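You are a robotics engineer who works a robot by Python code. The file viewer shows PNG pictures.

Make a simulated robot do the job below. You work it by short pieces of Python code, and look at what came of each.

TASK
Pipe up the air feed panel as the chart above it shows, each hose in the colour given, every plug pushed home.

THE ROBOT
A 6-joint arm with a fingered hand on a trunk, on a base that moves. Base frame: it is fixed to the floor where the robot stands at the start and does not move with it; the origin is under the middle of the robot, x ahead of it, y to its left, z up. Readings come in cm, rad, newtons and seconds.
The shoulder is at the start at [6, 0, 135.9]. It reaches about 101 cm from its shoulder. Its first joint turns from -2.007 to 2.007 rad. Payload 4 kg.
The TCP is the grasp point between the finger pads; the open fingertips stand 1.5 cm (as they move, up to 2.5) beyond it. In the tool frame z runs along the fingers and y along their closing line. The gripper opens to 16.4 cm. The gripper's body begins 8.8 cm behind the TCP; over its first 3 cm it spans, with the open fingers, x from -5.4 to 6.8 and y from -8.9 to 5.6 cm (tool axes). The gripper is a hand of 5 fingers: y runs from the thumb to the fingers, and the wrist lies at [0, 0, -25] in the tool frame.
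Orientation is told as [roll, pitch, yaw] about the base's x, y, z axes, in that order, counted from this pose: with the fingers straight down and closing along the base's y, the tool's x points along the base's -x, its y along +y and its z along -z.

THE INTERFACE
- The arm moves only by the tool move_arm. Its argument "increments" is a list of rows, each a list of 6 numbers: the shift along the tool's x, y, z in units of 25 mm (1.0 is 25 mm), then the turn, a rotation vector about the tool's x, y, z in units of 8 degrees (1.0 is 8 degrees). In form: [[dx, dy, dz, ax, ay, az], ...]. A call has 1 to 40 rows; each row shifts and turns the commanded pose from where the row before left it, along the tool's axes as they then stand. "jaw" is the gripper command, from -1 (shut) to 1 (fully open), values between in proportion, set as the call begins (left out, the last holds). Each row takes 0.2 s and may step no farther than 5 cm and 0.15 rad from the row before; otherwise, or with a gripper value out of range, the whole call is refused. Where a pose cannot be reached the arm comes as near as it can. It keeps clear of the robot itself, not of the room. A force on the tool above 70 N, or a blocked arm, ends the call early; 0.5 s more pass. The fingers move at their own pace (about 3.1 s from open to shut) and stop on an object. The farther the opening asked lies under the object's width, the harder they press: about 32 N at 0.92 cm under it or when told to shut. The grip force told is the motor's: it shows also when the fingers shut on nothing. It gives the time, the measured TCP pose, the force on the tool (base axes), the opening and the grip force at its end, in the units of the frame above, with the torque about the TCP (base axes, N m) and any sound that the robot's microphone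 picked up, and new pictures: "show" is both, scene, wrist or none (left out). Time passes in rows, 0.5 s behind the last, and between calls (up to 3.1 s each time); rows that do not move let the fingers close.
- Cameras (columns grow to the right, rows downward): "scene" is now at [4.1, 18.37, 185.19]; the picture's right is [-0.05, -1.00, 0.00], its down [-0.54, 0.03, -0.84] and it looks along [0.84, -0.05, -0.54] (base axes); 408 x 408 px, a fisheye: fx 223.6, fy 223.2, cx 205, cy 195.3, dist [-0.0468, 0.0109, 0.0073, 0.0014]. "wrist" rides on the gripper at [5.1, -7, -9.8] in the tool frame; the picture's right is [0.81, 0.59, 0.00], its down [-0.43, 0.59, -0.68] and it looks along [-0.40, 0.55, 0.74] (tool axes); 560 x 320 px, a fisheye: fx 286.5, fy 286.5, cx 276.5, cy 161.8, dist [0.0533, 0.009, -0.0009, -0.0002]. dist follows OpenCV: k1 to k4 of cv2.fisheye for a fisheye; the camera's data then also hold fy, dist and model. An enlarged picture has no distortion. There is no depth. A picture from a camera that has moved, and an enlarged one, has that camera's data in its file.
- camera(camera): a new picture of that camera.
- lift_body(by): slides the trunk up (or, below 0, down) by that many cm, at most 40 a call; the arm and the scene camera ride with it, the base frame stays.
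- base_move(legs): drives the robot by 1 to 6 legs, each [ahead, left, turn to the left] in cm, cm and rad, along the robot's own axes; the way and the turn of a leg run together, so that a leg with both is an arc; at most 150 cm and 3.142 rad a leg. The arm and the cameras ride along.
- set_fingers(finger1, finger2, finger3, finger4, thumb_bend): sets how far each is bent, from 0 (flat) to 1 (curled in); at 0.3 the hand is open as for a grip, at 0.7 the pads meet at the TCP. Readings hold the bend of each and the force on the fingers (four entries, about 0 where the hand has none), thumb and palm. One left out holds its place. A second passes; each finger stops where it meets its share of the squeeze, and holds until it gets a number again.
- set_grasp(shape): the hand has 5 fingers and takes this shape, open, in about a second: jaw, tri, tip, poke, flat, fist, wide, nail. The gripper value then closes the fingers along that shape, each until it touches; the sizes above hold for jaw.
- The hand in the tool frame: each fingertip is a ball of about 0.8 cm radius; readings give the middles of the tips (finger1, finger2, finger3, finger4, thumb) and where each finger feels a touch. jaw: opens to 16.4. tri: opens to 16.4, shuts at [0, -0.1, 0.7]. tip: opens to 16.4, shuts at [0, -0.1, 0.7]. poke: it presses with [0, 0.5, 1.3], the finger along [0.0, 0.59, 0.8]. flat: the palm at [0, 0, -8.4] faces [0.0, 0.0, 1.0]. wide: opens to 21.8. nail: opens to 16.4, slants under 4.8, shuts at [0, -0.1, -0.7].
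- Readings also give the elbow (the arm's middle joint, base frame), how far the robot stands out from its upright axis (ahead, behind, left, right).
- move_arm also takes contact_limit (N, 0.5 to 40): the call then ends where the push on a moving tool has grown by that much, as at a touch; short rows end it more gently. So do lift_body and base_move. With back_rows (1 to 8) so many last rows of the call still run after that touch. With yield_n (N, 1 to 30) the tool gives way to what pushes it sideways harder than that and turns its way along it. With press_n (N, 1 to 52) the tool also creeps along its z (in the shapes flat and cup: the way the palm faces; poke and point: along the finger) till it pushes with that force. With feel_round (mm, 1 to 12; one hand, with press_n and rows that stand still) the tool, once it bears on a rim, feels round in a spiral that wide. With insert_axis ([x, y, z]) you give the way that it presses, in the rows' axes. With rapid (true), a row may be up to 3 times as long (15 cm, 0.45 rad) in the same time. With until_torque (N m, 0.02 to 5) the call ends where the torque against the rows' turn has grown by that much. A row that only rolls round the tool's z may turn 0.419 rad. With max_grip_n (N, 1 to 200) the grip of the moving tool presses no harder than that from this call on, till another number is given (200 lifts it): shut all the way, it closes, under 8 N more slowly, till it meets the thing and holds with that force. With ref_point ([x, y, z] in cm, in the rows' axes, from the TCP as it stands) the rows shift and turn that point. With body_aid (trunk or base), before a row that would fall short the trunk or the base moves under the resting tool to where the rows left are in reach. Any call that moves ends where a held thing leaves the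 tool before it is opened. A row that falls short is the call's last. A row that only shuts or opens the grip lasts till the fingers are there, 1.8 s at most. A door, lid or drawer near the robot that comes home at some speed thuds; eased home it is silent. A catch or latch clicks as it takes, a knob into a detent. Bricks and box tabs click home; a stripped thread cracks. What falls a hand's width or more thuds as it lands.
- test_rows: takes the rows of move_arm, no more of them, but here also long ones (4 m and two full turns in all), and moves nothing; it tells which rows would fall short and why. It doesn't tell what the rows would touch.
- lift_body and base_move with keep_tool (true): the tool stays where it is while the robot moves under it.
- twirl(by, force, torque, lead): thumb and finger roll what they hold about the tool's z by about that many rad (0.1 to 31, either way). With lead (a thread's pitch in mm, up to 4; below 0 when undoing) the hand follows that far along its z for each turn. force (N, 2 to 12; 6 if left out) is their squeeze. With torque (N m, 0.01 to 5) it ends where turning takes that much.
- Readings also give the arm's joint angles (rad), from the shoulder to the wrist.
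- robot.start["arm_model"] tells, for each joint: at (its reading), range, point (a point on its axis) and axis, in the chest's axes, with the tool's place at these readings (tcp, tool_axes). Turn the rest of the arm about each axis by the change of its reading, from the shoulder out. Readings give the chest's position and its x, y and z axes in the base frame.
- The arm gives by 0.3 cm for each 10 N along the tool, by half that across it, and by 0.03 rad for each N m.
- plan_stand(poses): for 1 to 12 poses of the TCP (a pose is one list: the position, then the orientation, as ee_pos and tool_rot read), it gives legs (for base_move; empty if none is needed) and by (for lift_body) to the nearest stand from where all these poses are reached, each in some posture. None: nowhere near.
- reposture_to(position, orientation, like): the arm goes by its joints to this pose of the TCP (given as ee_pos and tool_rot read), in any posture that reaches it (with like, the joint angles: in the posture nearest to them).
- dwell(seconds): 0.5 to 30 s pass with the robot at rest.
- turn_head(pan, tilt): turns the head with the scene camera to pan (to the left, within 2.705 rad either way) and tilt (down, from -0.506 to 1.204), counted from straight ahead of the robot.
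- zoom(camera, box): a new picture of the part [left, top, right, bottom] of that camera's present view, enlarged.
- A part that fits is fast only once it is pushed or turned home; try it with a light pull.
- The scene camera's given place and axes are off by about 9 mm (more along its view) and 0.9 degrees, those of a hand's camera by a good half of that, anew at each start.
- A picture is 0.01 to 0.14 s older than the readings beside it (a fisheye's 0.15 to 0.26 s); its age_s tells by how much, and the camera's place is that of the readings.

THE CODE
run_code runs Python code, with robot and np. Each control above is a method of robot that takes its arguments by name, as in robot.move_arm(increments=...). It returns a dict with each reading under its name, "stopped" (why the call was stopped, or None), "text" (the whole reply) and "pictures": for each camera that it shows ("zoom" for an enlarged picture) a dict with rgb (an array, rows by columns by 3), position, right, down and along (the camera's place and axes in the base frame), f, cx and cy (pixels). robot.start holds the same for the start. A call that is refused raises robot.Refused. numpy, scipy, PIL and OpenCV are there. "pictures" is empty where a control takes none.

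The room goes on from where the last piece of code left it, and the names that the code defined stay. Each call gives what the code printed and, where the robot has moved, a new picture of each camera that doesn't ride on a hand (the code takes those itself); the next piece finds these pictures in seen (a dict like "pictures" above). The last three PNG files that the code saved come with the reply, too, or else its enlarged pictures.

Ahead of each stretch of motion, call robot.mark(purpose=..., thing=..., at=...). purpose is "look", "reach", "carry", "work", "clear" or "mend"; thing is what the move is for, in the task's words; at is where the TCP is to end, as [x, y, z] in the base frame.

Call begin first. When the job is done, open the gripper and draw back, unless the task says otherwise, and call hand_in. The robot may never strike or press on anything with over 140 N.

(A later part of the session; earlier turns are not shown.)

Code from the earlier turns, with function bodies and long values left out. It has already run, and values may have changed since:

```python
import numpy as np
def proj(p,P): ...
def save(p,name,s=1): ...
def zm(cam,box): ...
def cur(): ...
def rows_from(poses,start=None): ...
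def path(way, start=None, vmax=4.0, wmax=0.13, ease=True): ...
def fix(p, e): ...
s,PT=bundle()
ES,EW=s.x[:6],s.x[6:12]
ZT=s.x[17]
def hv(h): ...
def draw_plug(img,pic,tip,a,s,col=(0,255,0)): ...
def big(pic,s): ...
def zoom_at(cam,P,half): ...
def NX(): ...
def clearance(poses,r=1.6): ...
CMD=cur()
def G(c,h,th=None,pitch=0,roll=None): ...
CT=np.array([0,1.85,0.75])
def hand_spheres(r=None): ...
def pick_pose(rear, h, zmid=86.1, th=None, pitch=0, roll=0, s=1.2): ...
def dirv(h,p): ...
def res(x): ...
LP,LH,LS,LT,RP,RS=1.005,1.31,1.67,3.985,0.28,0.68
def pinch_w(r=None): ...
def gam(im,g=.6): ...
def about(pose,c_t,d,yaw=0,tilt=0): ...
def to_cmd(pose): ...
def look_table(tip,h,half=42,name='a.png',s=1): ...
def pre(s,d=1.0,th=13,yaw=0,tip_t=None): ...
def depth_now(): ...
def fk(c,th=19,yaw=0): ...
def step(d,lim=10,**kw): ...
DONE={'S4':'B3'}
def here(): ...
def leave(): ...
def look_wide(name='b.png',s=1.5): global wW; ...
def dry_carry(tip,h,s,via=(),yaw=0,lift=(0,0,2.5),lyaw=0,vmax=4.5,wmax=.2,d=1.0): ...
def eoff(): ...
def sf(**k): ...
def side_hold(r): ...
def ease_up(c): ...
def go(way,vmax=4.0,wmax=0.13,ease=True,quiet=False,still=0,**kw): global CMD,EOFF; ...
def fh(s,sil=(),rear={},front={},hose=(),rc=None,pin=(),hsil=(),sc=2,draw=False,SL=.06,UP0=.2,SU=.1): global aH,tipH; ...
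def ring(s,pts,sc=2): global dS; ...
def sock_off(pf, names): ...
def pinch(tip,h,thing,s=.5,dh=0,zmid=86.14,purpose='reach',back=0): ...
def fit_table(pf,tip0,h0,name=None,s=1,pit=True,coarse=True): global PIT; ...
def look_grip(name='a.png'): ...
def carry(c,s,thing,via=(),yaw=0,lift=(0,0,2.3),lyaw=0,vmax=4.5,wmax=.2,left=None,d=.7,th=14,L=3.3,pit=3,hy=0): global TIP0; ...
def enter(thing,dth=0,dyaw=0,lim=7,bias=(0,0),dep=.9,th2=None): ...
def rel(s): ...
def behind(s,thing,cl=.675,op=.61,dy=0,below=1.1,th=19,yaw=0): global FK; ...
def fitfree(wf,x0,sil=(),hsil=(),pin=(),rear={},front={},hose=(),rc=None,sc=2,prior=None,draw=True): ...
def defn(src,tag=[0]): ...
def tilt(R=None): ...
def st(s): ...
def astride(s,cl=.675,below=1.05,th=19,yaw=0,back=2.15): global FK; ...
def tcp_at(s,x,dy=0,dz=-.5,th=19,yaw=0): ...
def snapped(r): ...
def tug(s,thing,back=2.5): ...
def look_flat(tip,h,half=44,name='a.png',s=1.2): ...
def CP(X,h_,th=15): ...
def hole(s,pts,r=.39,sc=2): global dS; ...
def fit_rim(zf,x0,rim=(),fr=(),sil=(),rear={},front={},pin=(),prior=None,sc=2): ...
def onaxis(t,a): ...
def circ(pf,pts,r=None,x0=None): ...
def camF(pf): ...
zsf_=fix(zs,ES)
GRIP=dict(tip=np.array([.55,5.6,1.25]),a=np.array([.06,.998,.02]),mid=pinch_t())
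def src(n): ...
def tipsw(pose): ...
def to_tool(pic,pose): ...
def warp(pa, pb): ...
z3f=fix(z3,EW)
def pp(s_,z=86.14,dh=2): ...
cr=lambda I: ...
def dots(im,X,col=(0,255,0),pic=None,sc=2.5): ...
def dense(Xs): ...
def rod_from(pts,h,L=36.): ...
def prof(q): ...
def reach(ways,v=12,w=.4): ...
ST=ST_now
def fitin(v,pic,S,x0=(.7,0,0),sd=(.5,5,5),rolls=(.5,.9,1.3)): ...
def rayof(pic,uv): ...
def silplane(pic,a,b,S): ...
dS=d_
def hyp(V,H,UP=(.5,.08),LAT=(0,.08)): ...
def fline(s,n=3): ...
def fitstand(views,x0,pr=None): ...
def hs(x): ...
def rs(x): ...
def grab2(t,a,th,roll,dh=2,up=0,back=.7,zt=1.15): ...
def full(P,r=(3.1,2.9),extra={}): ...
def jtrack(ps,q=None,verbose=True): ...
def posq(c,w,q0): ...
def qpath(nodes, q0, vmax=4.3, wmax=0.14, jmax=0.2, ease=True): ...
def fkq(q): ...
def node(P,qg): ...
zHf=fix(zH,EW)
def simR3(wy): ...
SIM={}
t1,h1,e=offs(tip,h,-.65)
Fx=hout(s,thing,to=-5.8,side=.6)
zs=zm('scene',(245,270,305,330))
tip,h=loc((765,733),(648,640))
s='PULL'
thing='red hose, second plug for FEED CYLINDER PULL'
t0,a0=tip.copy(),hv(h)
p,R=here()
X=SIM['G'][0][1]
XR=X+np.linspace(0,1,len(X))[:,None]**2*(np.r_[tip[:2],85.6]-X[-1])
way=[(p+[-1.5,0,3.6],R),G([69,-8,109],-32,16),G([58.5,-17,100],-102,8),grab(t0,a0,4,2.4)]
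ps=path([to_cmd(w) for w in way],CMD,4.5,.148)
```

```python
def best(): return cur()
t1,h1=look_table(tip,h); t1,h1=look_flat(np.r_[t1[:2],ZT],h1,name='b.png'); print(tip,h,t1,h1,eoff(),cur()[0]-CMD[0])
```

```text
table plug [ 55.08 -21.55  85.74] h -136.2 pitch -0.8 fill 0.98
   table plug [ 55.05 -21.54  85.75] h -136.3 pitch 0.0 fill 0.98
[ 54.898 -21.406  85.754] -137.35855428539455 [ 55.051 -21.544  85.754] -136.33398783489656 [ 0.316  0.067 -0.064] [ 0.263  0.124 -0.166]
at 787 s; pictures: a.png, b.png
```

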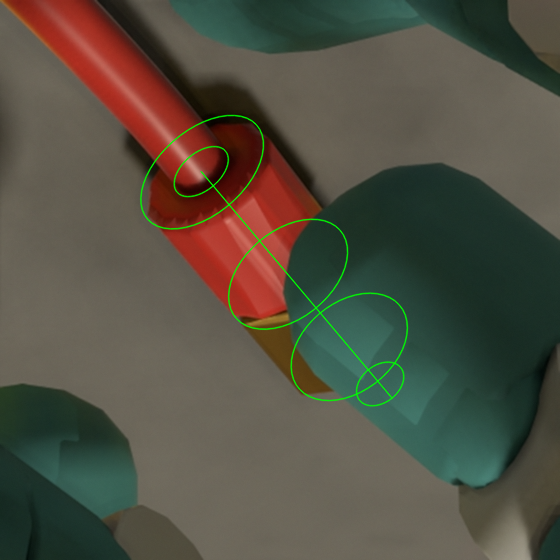

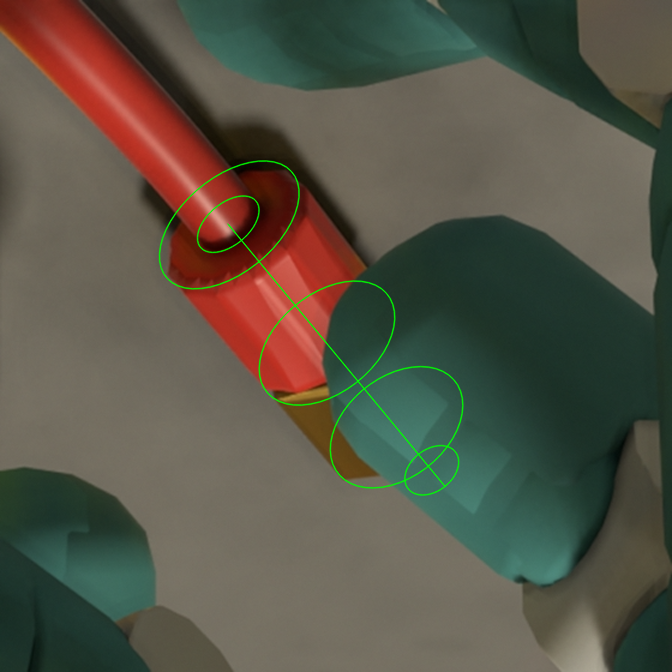

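```python
TH=2.;tip=.35*tip+.65*t1;h=(h+h1)/2
pose=about(pick_pose(tip-LT*hv(h),h,zmid=86.25,s=-.7),CT,[0,0,0],1.5)
r=go([to_cmd(pose)],vmax=1.5,ease=True,still=2);t1,h1,e=offs(tip,h,-.7);p,R=cur();cz=(p+R@CT)[2]
al=e@hv(h1);la=e@hv(h1+90)
if -.25<al<.35 and abs(la)<.35 and 86.06<cz<86.34: tip,h=t1,h1;print(close2(tip,h))
else: print('NOT CLOSED')
```

```text
t 789.3 5 | stop:  | pos [59.577, -16.966, 86.849] err [ 0.14  0.07 -0.15] F [-0.5, 0.6, -0.2] ff [0.1, 0.0, 0.0, 0.0, 0.0] j6 0.375 []
   table plug [ 54.82 -21.53  85.75] h -136.4 pitch 0.0 fill 0.97
   along/lat [ 0.03 -0.01] centre [ 58.24 -18.29  86.17]
t 790.3 fingers | stop:  | pos [59.572, -16.966, 86.854] err [ 0.14  0.07 -0.15] F [0.2, -0.2, 0.9] ff [0.0, 0.0, 0.0, 0.0, 0.0] j6 0.375 []
   tips [[1.02, 1.04, 0.78], [-0.89, 0.98, 0.91]] pinch z 86.05
True
at 790 s; pictures: scene, c.png
```

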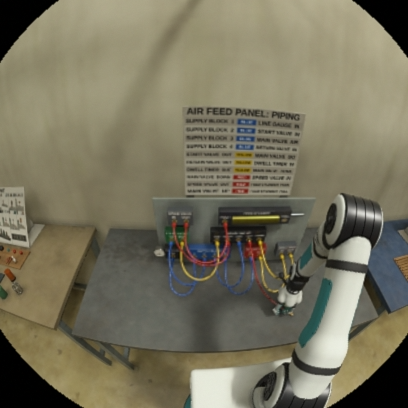

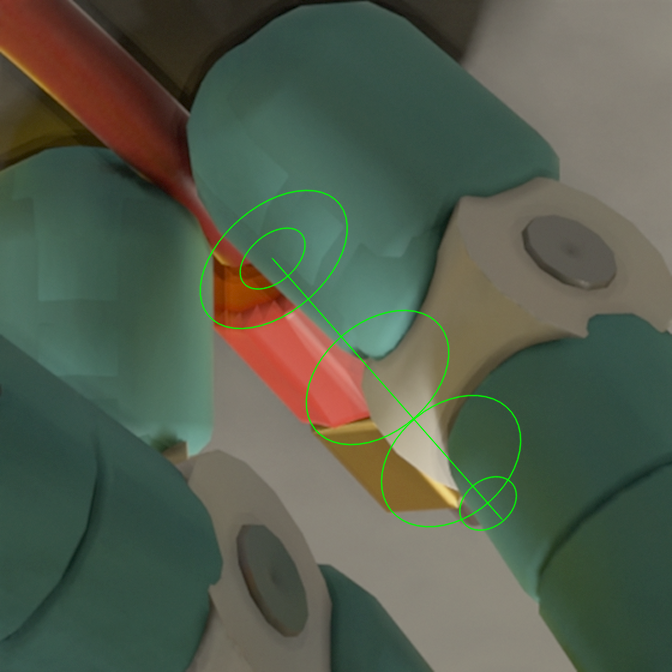

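```python
if lift1(s,thing,(0,0,1.5),0,fs=((.3,0),(.65,.5),(1,1))): sides2()
TH=12;crop(zHf,(330,500,730,900),5,.6,'c.png')
```

```text
t 791.6 4 | stop:  | pos [59.581, -17.006, 88.329] err [ 0.15  0.03 -0.17] F [1.0, 0.0, -0.3] ff [0.0, 0.0, 0.0, 0.0, 0.1] j6 0.403 []
   tips [[2.76, -0.81, 0.66], [0.86, 0.78, 0.76], [-0.87, 0.69, 0.79], [-2.78, -0.87, 0.69]]
t 792.5 fingers | stop:  | pos [59.566, -16.996, 88.319] err [ 0.13  0.04 -0.18] F [-1.0, 0.1, 0.6] ff [0.0, 0.0, 0.0, 0.0, 0.0] j6 0.403 []
    [0.67, 0.67, 0.67, 0.69, 1.0] [[1.11, -0.42, 0.86], [0.97, 0.94, 0.76], [-0.78, 0.88, 0.95], [-0.93, -0.42, 0.62]]
at 793 s; pictures: scene, a.png, b.png, c.png
```

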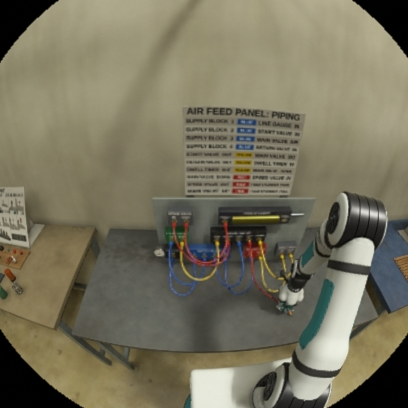

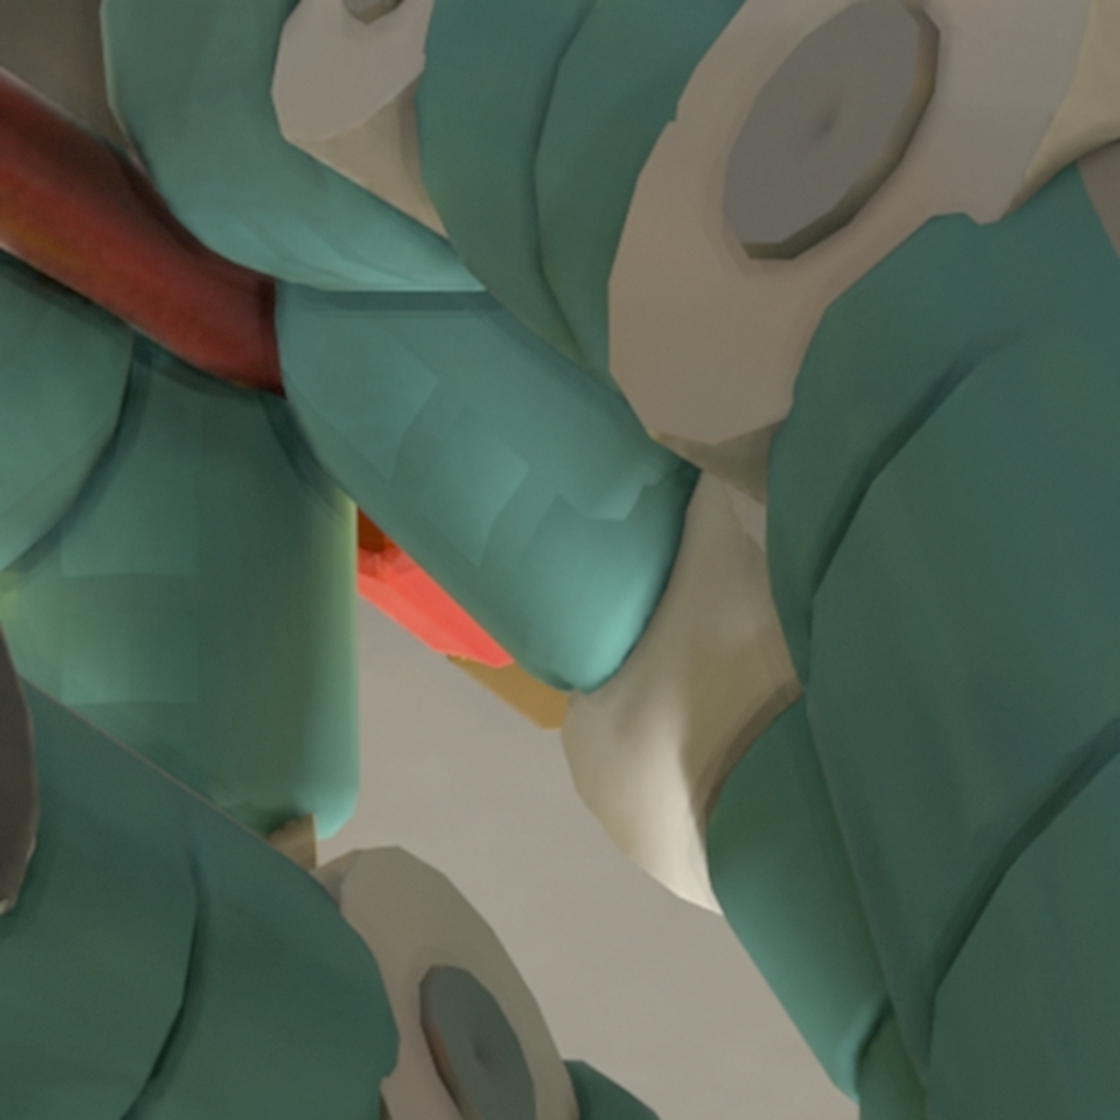

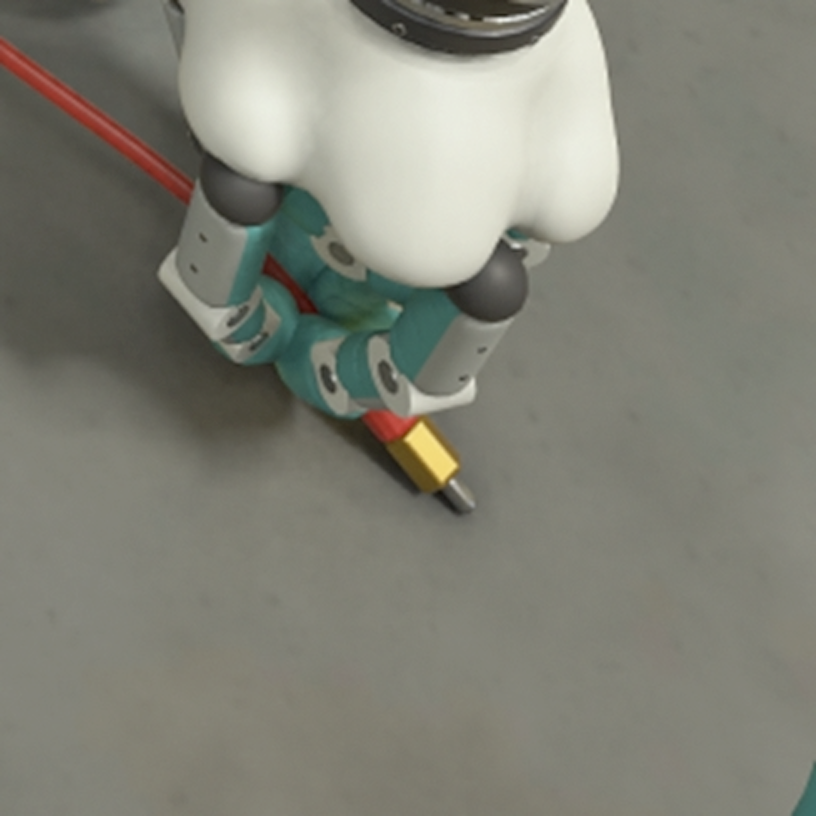

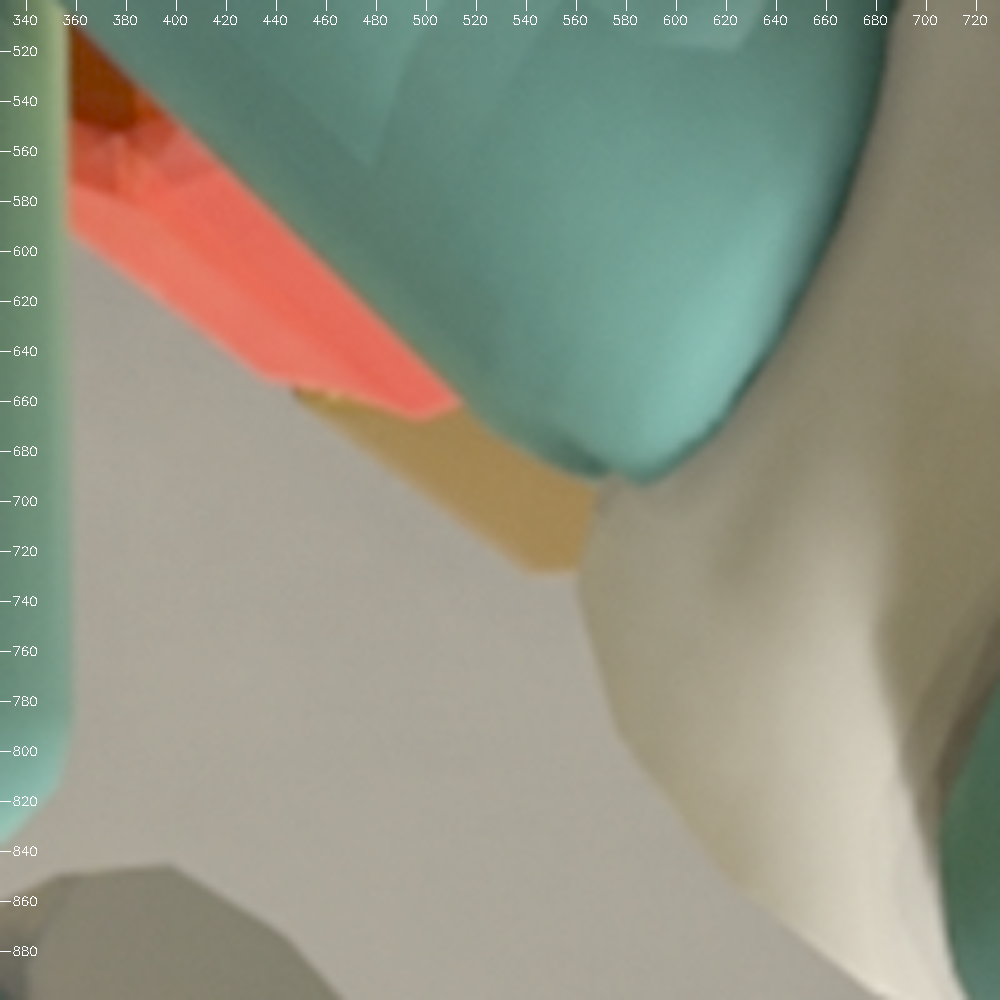

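```python
V=dict(sil=[(360,594),(398,623),(434,650)],rim=[(360,573),(383,580),(400,573),(415,566)],fr=[(439,653),(468,657),(497,668),(513,663)],hsil=[(460,669),(497,697),(532,723),(555,728)],front={1:(541,729)},rear={1:(446,659)},hose=[(50,195),(120,240),(190,290),(250,330)])
VSc=dict(pic=zsf_,sg=.05,shift=1,pin=[(447,497),(460,513),(473,510),(473,496),(460,481)],hsil=[(394,457),(415,484),(446,481),(446,447),(430,424)],sil=[(369,425),(381,440)])
t_,a_=wfit(V,[VSc],yaw=(-3,4),rp=(-24,4),UP=(.2,.1),LAT=(0,.08),draw=True);setgrip(t_,a_);OLD=(zHf,zsf_,cur())
way=[G([58,-20.5,95],-122,8),G([62.5,-25,106],-80,16),G([72,-22,114],-30,21)];via=[to_cmd(w) for w in way]
TIP0=GRIP['tip'];pe=pre(s,1.1,22,4)
ps=path2(list(via)+[(pe[0]-2.0*NX()+[0,0,.3],pe[1]),pe],CMD,3,.12,vz=1.7);print(hclear(ps,(1.1,1.1)));Q=jtrack(ps)
hcarry(s,thing,via,th=22,yaw=4,d=1.1,vmax=3,wmax=.12,dry=True)
zs2=zoom_at('scene',PT['PULL'],22);save(gam(big(zs2,2),.7),'a.png')
```

```text
tip [ 55.29 -20.56  85.37] head -140.4 (in hand -6.5) pitch -23.2 L 5.11 lat 0.04 up 0.14 rms 0.71 sd [0.05 0.04 0.06 0.6  0.56] k [ 0.016  0.1    0.    -0.    -0.046  0.     0.   ] shift [ 0.04 -0.01  0.    0.  ]
   tip in tool [-0.48  5.43  3.16] rel pitch -25.4 
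{('HOME', 'DTout'): (3.1, 'cam', 0)}
  end [ 0.34  0.29  1.8   0.22  0.7  -0.53] min|j5| 0.40 max step [0.01 0.05 0.07 0.07 0.04 0.17] margin 0.40
24 rows th 22.0 yaw 4.0 {'table': (2.96, 'f4', 0), 'panel': (7.92, 'f3', 23), 'blocks': (4.52, 'f3', 23), 'barrel': (4.31, 'f2', 23)}
every row is in reach
at 793 s; pictures: scene, b.png, c.png, a.png
```

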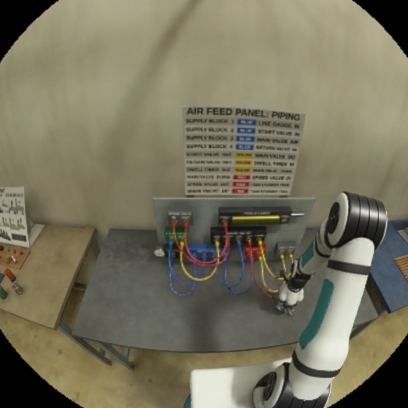

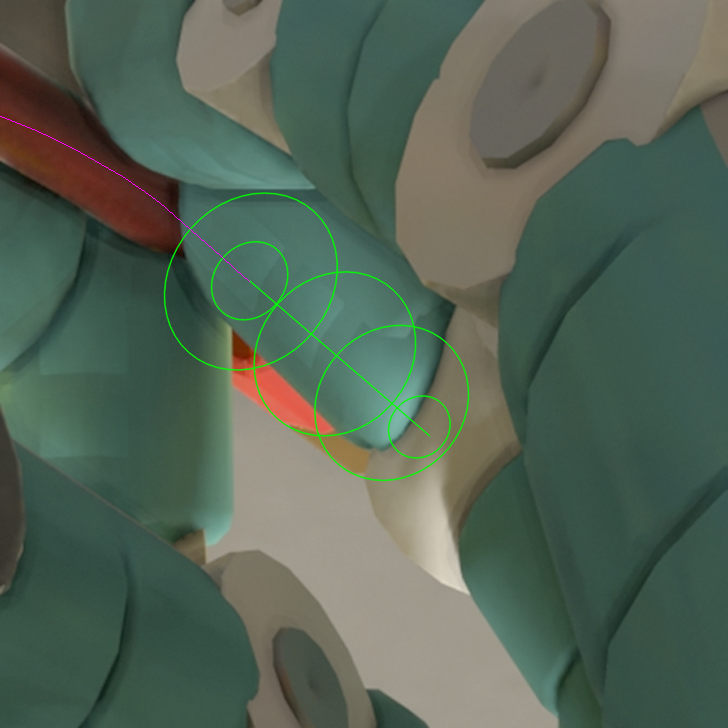

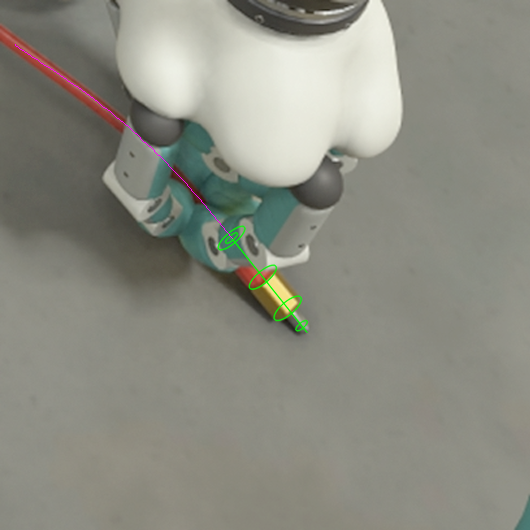

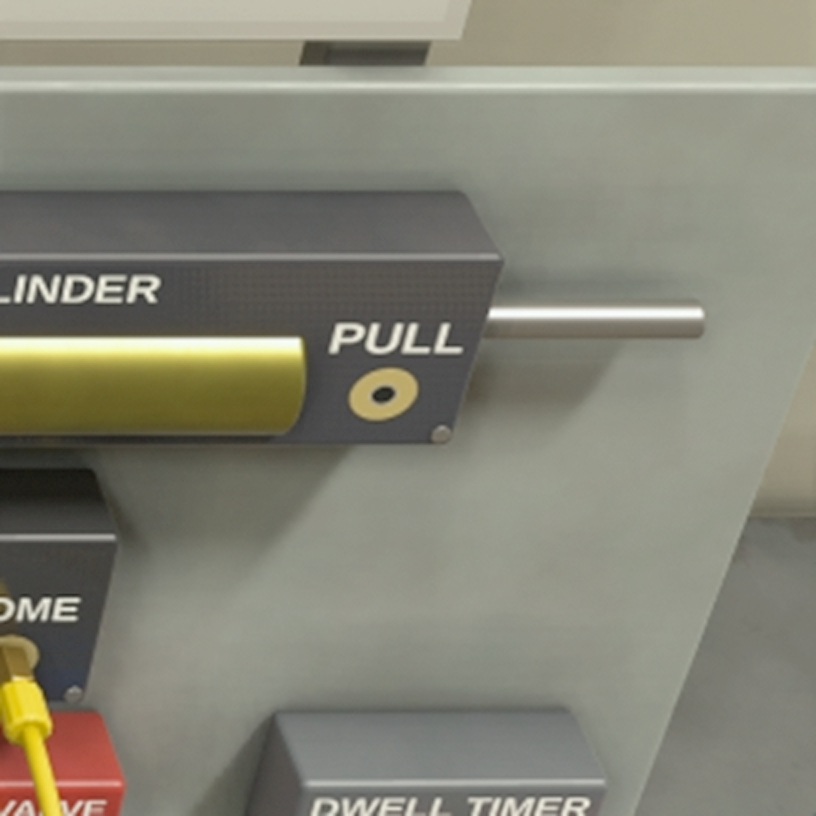

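```python
G0=dict(GRIP);GRIP['tip']=GRIP['tip']+[-.15,.15,-.35]
r=hcarry(s,thing,via,th=21,yaw=5.5,d=1.1,vmax=3,wmax=.12);sview(s);wide(s);save(gam(big(zsf_,2),.7),'c.png');print(ST['fingertips'][:4],ST['bend'])
```

```text
25 rows th 21.0 yaw 5.5 {'table': (2.92, 'f4', 0), 'panel': (7.8, 'f3', 24), 'blocks': (4.4, 'f3', 24), 'barrel': (4.25, 'f2', 24)}
t 798.6 27 | stop:  | pos [78.163, -16.913, 115.185] err [ 0.04  0.09 -0.07] F [-0.1, 1.2, -0.5] ff [0.0, 0.1, 0.0, 0.0, 0.1] j6 0.723 []
   tips [[0.96, 0.91, 0.92], [-0.82, 0.85, 0.79]] touch [0, 0] bend [0.66, 0.67] rel [-6.29  0.46  0.11] tcp -7.41 th 21.0
   ring off [-0.104  0.057] pts 30 / 30
socket at [[379. 358.]]
[[1.11, -0.42, 0.86], [0.96, 0.91, 0.92], [-0.82, 0.85, 0.79], [-0.93, -0.42, 0.62]] [0.67, 0.66, 0.67, 0.69, 1.0]
at 799 s; pictures: scene, a.png, b.png, c.png
```

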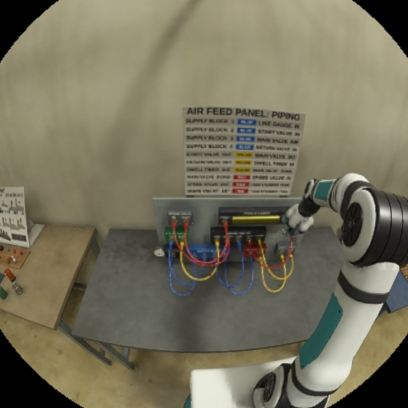

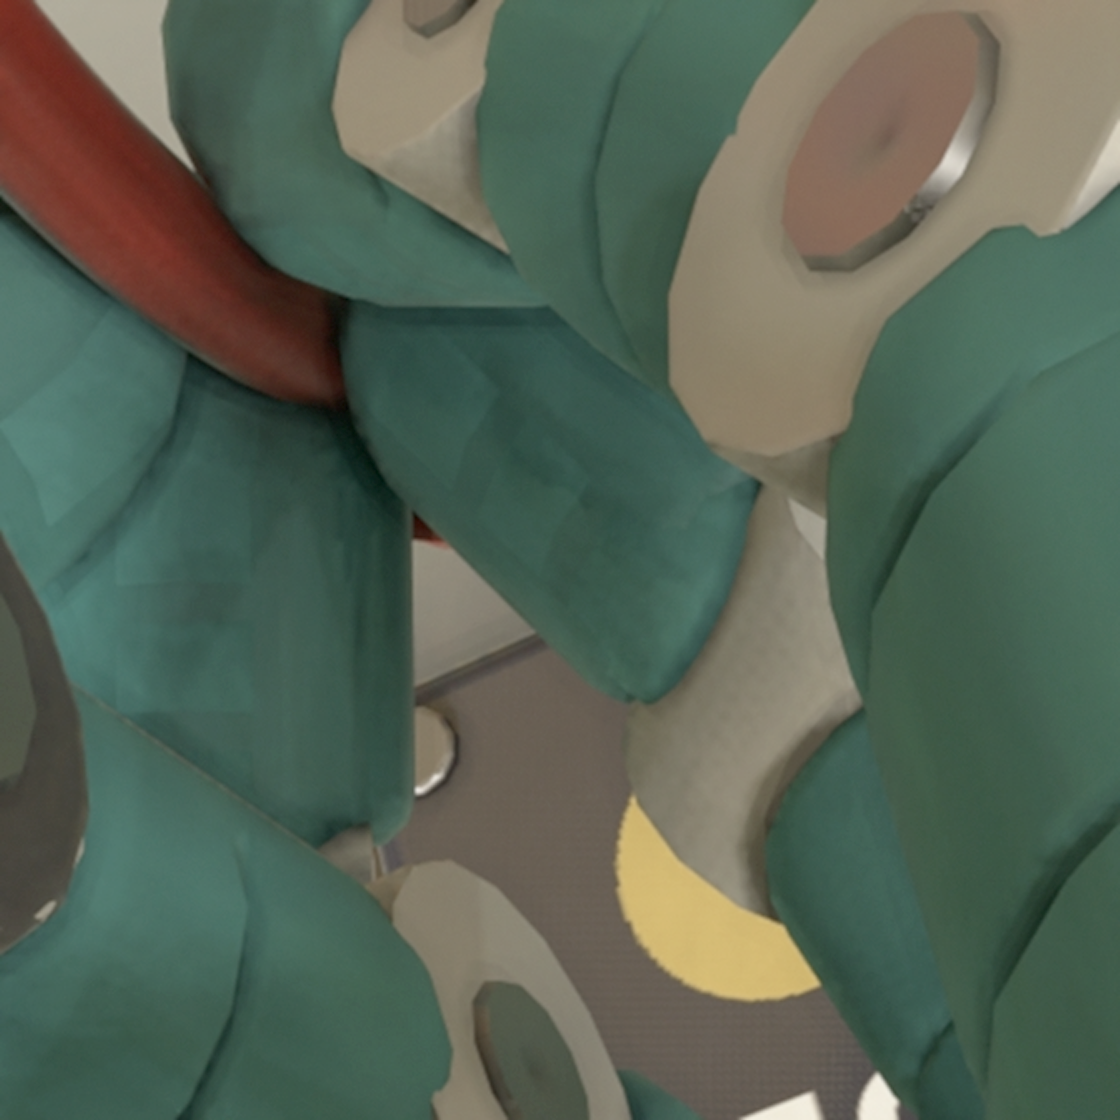

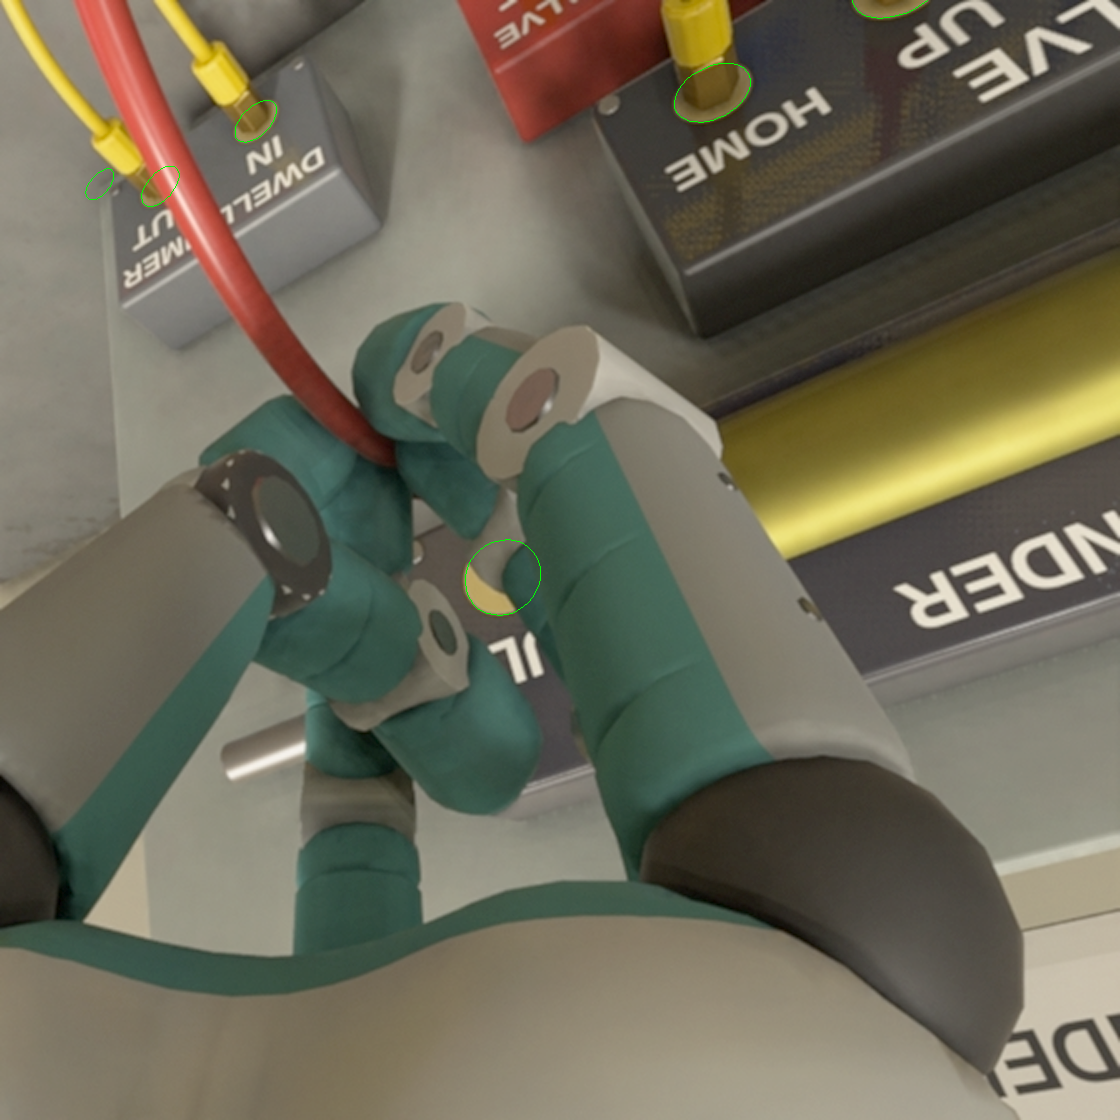

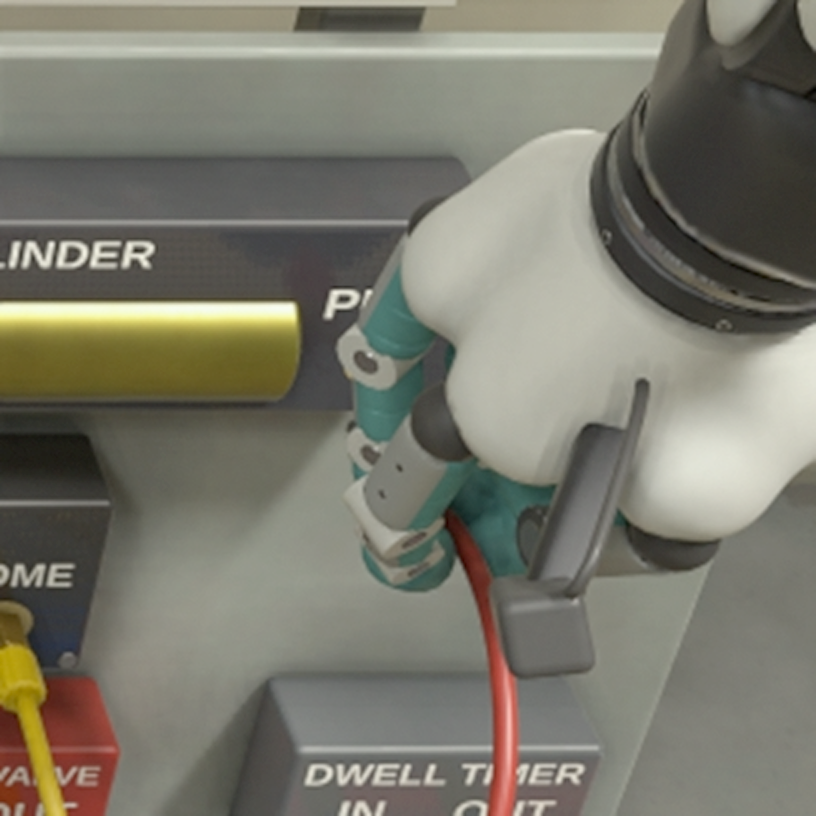

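```python
crop(zHf,(370,470,510,610),14,.5,'a.png');crop(zsf_,(330,380,560,816),4.5,.6,'b.png');socks(s,['PULL','HOME','DTin'])
```

```text
ring off [-0.104  0.053] pts 30 / 30
   ring off [-0.083  0.099] pts 47 / 62
   ring off [-0.048  0.165] pts 55 / 72
   dS [ 0.07 -0.08  0.03]
at 799 s; pictures: a.png, b.png
```

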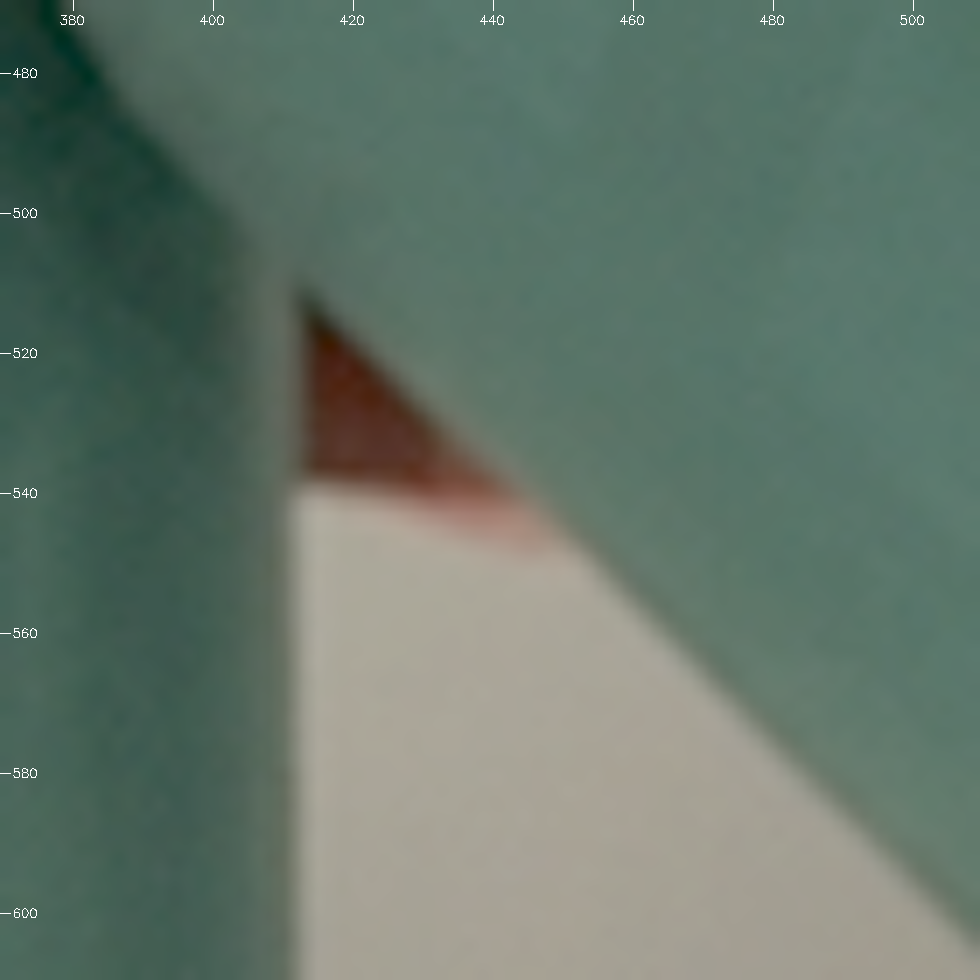

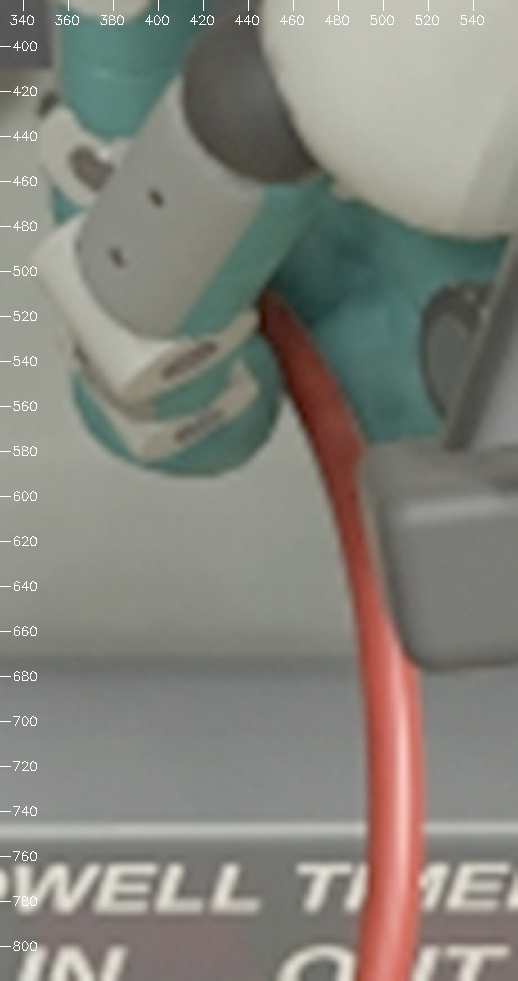

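```python
def lfit(views,rp=(-40,10),yaw=(-6,8),L=(5.11,.08),UP=(.12,.1),LAT=(.03,.08),KP=(.03,.03),draw=True):
    p,R=cur();hd=hhead();th=tilt();mid=pinch_w()
    def pr_(t,a): return [((np.degrees(np.arctan2(a[1],a[0]))-hd+180)%360-180-yaw[0])/yaw[1],(np.degrees(np.arcsin(a[2]))-th-rp[0])/rp[1],((t-mid)@a-L[0])/L[1]]
    t,a,H=fit3(views,np.r_[mid+5.1*dirv(hd+yaw[0],th+rp[0])-[0,0,.1],hd+yaw[0],th+rp[0]],KP=KP,UP=UP,LAT=LAT,prior=pr_,draw=draw)
    print('   tip in tool',np.round(R.T@(t-p),2),'rel pitch %.1f'%(np.degrees(np.arcsin(a[2]))-th),np.round(t-PT[s]-dS,2));return t,a
V1=dict(pic=zHf,sil=[(414,539),(425,542),(446,549)],rim=[(415,539),(428,541),(442,541)],hose=[(25,95),(85,170),(150,245),(220,305)])
V2=dict(pic=zsf_,sg=.03,shift=1,hose=[(456,527),(472,556),(483,580),(504,685),(506,730),(505,770),(501,810)])
V3=dict(pic=z3f,sg=.03,hose=[(97,0),(140,120),(200,230),(265,325),(330,405)])
t_,a_=lfit([V1,V2,V3])
```

```text
tip [ 84.11 -16.85 113.  ] head 0.9 (in hand -4.5) pitch -19.0 L 5.12 lat 0.04 up 0.06 rms 0.49 sd [0.12 0.35 0.26 3.84 3.58] k [ 0.032 -0.02   0.005  0.     0.155  0.009 -0.   ] shift [ 0.1  -0.01  0.    0.  ]
   tip in tool [-0.34  4.76  4.17] rel pitch -40.0 [-1.53  0.44 -1.72]
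at 799 s; pictures: b.png, c.png
```

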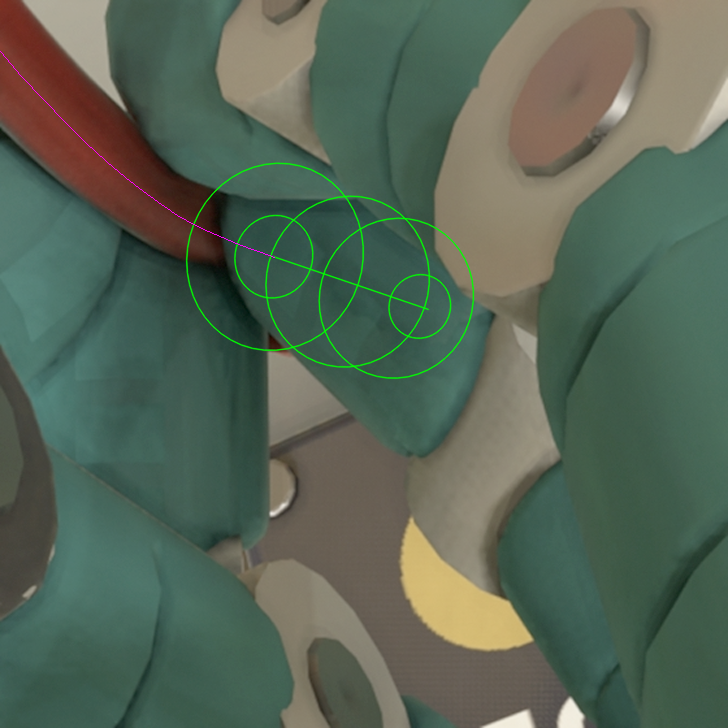

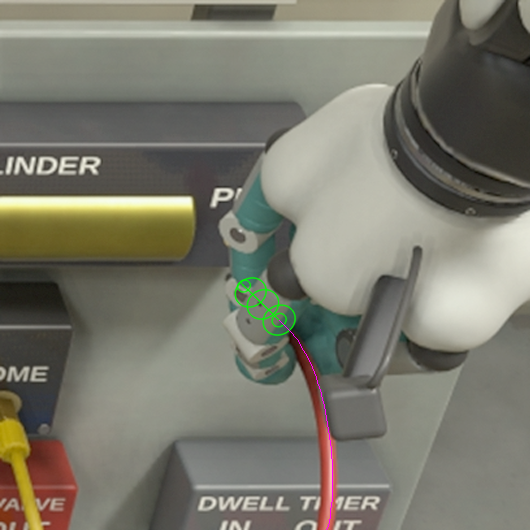

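```python
setgrip(t_,a_);camS=zsf_['position'];C,rad,nm=hand_spheres((1.25,1.1))
def vis(P):
    X=P[0]+C@P[1].T;tp=P[0]+P[1]@GRIP['tip'];a=P[1]@GRIP['a'];o=[]
    for d in(0,.9,2.0,3.2):
        q=tp-d*a;v=camS-q;v/=np.linalg.norm(v);w=X-q;al=w@v;ds=np.linalg.norm(w-al[:,None]*v,axis=1)-rad;ds[al<0]=9;j=ds.argmin();o.append('%.1f %s'%(ds[j],nm[j]))
    return o
print('now',vis(cur()))
e=tipnow(s)
for dt,yw in((-16,0),(-16,4),(-16,8),(-19,0),(-19,4),(-22,0),(-22,3)):
    P=about(CMD,GRIP['tip'],-e-1.0*NX(),yw,dt);Pf=about(P,CT,3.3*NX());print(dt,yw,vis(P),{k:v[:2] for k,v in clearance([Pf],(1.,1.)).items() if k in('blocks','barrel')},hclear([Pf],(1.,1.)))
Q=jtrack([about(CMD,GRIP['tip'],-e-1.0*NX(),3*f,-20*f) for f in(.25,.5,.75,1)])
```

```text
now ['-0.3 f2', '-0.4 f2', '-0.6 f2', '-0.8 f1']
-16 0 ['-0.1 f2', '-0.3 f2', '-0.7 f2', '-0.6 f2'] {'blocks': (1.75, 'f3'), 'barrel': (1.75, 'f2')} {}
-16 4 ['0.3 f2', '-0.0 f2', '-0.5 f2', '-0.7 f2'] {'blocks': (1.62, 'f3'), 'barrel': (1.97, 'f2')} {}
-16 8 ['0.8 f2', '0.3 f2', '-0.3 f2', '-0.6 f2'] {'blocks': (1.46, 'f3'), 'barrel': (2.19, 'f2')} {}
-19 0 ['-0.0 f2', '-0.3 f2', '-0.8 f2', '-0.6 f2'] {'blocks': (1.87, 'f3'), 'barrel': (1.75, 'f2')} {}
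-19 4 ['0.4 f2', '0.0 f2', '-0.5 f2', '-0.6 f2'] {'blocks': (1.74, 'f3'), 'barrel': (1.97, 'f2')} {}
-22 0 ['0.1 f2', '-0.3 f2', '-0.7 f2', '-0.5 f2'] {'blocks': (1.98, 'f3'), 'barrel': (1.75, 'f2')} {}
-22 3 ['0.5 f2', '0.0 f2', '-0.5 f2', '-0.7 f2'] {'blocks': (1.88, 'f3'), 'barrel': (1.92, 'f2')} {}
  end [ 0.44  0.23  2.03  0.99  0.43 -1.39] min|j5| 0.43 max step [0.02 0.04 0.08 0.29 0.1  0.31] margin 0.54
at 799 s; pictures: none, as the robot has not moved
```

```python
aim2(s,thing,['PULL','HOME'],d=1.0,yaw=6,dt=-18);print(tilt(),ST['fingertips'][:4])
zs=zoom_at('scene',PT[s]-2*NX(),7);zsf_=fix(zs,ES);print(np.round((proj(zsf_,np.array([PT[s]]))+.5)*2-.5,1),zs['f'])
im=gam(big(zs,2),.7);draw_plug(im,zsf_,cur()[0]+cur()[1]@GRIP['tip'],cur()[1]@GRIP['a'],2);save(im,'c.png');save(gam(big(zs,2),.7),'b.png')
```

```text
t 800.2 8 | stop:  | pos [78.527, -18.032, 114.918] err [ 0.21  0.08 -0.12] F [0.4, 0.2, -0.6] ff [0.0, 0.0, 0.0, 0.1, 0.0] j6 0.501 []
   no ring
   no ring
   dS [0. 0. 0.]
   tip [-0.75 -0.06  0.01]
   no ring
39.133017407435226 [[1.11, -0.42, 0.86], [0.96, 0.91, 0.92], [-0.82, 0.85, 0.79], [-0.93, -0.42, 0.62]]
[[381.3 360.7]] 1522.0
at 800 s; pictures: scene, a.png, c.png, b.png
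```

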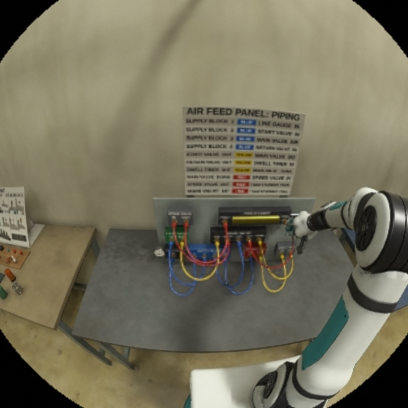

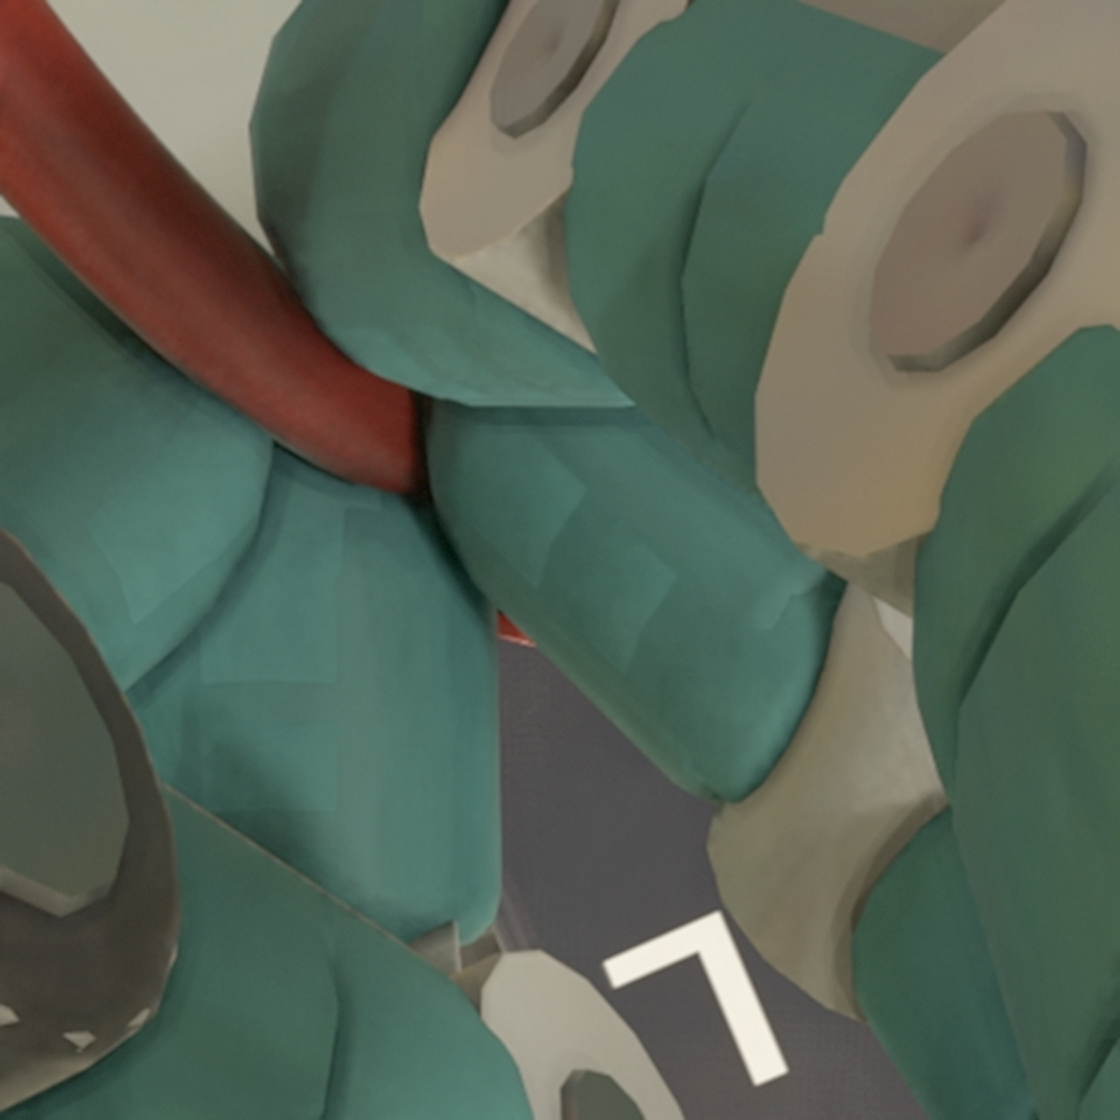

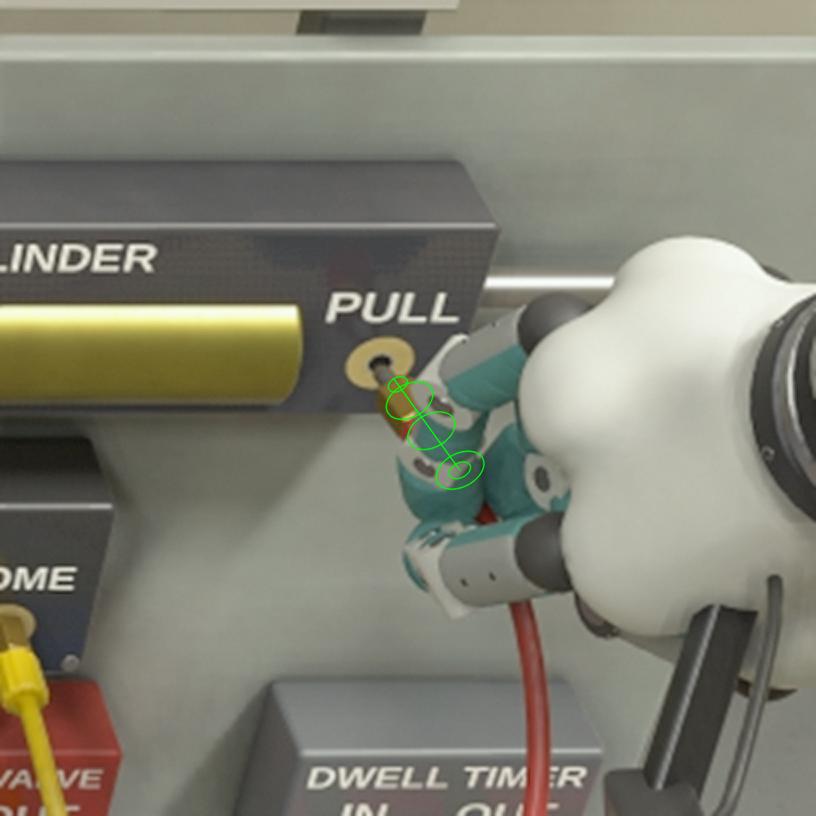

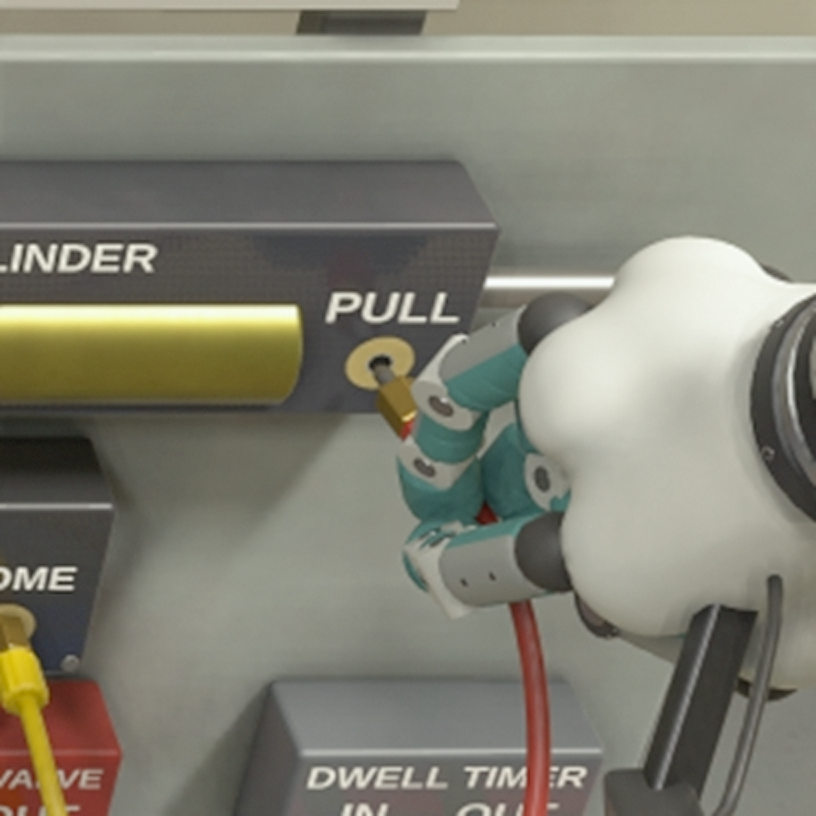

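```python
crop(zsf_,(330,325,450,455),16,.7,'a.png');wide(s,half=170);crop(zHf,(460,570,600,710),12,.5,'c.png')
```

```text
Traceback (most recent call last):
  File "code587", line 1, in <module>
    crop(zsf_,(330,325,450,455),16,.7,'a.png');wide(s,half=170);crop(zHf,(460,570,600,710),12,.5,'c.png')
                                               ~~~~^^^^^^^^^^^^
  File "code19", line 15, in zoom_at
    return zm(cam,[c[0]-half,c[1]-half,c[0]+half,c[1]+half])
  File "code2", line 38, in zm
    return robot.zoom(camera=cam,box=[float(b) for b in box])['pictures']['zoom']
           ~~~~~~~~~~^^^^^^^^^^^^^^^^^^^^^^^^^^^^^^^^^^^^^^^^
Refused: -20.0 is not a number from 0 to 320
at 800 s; pictures: a.png
```

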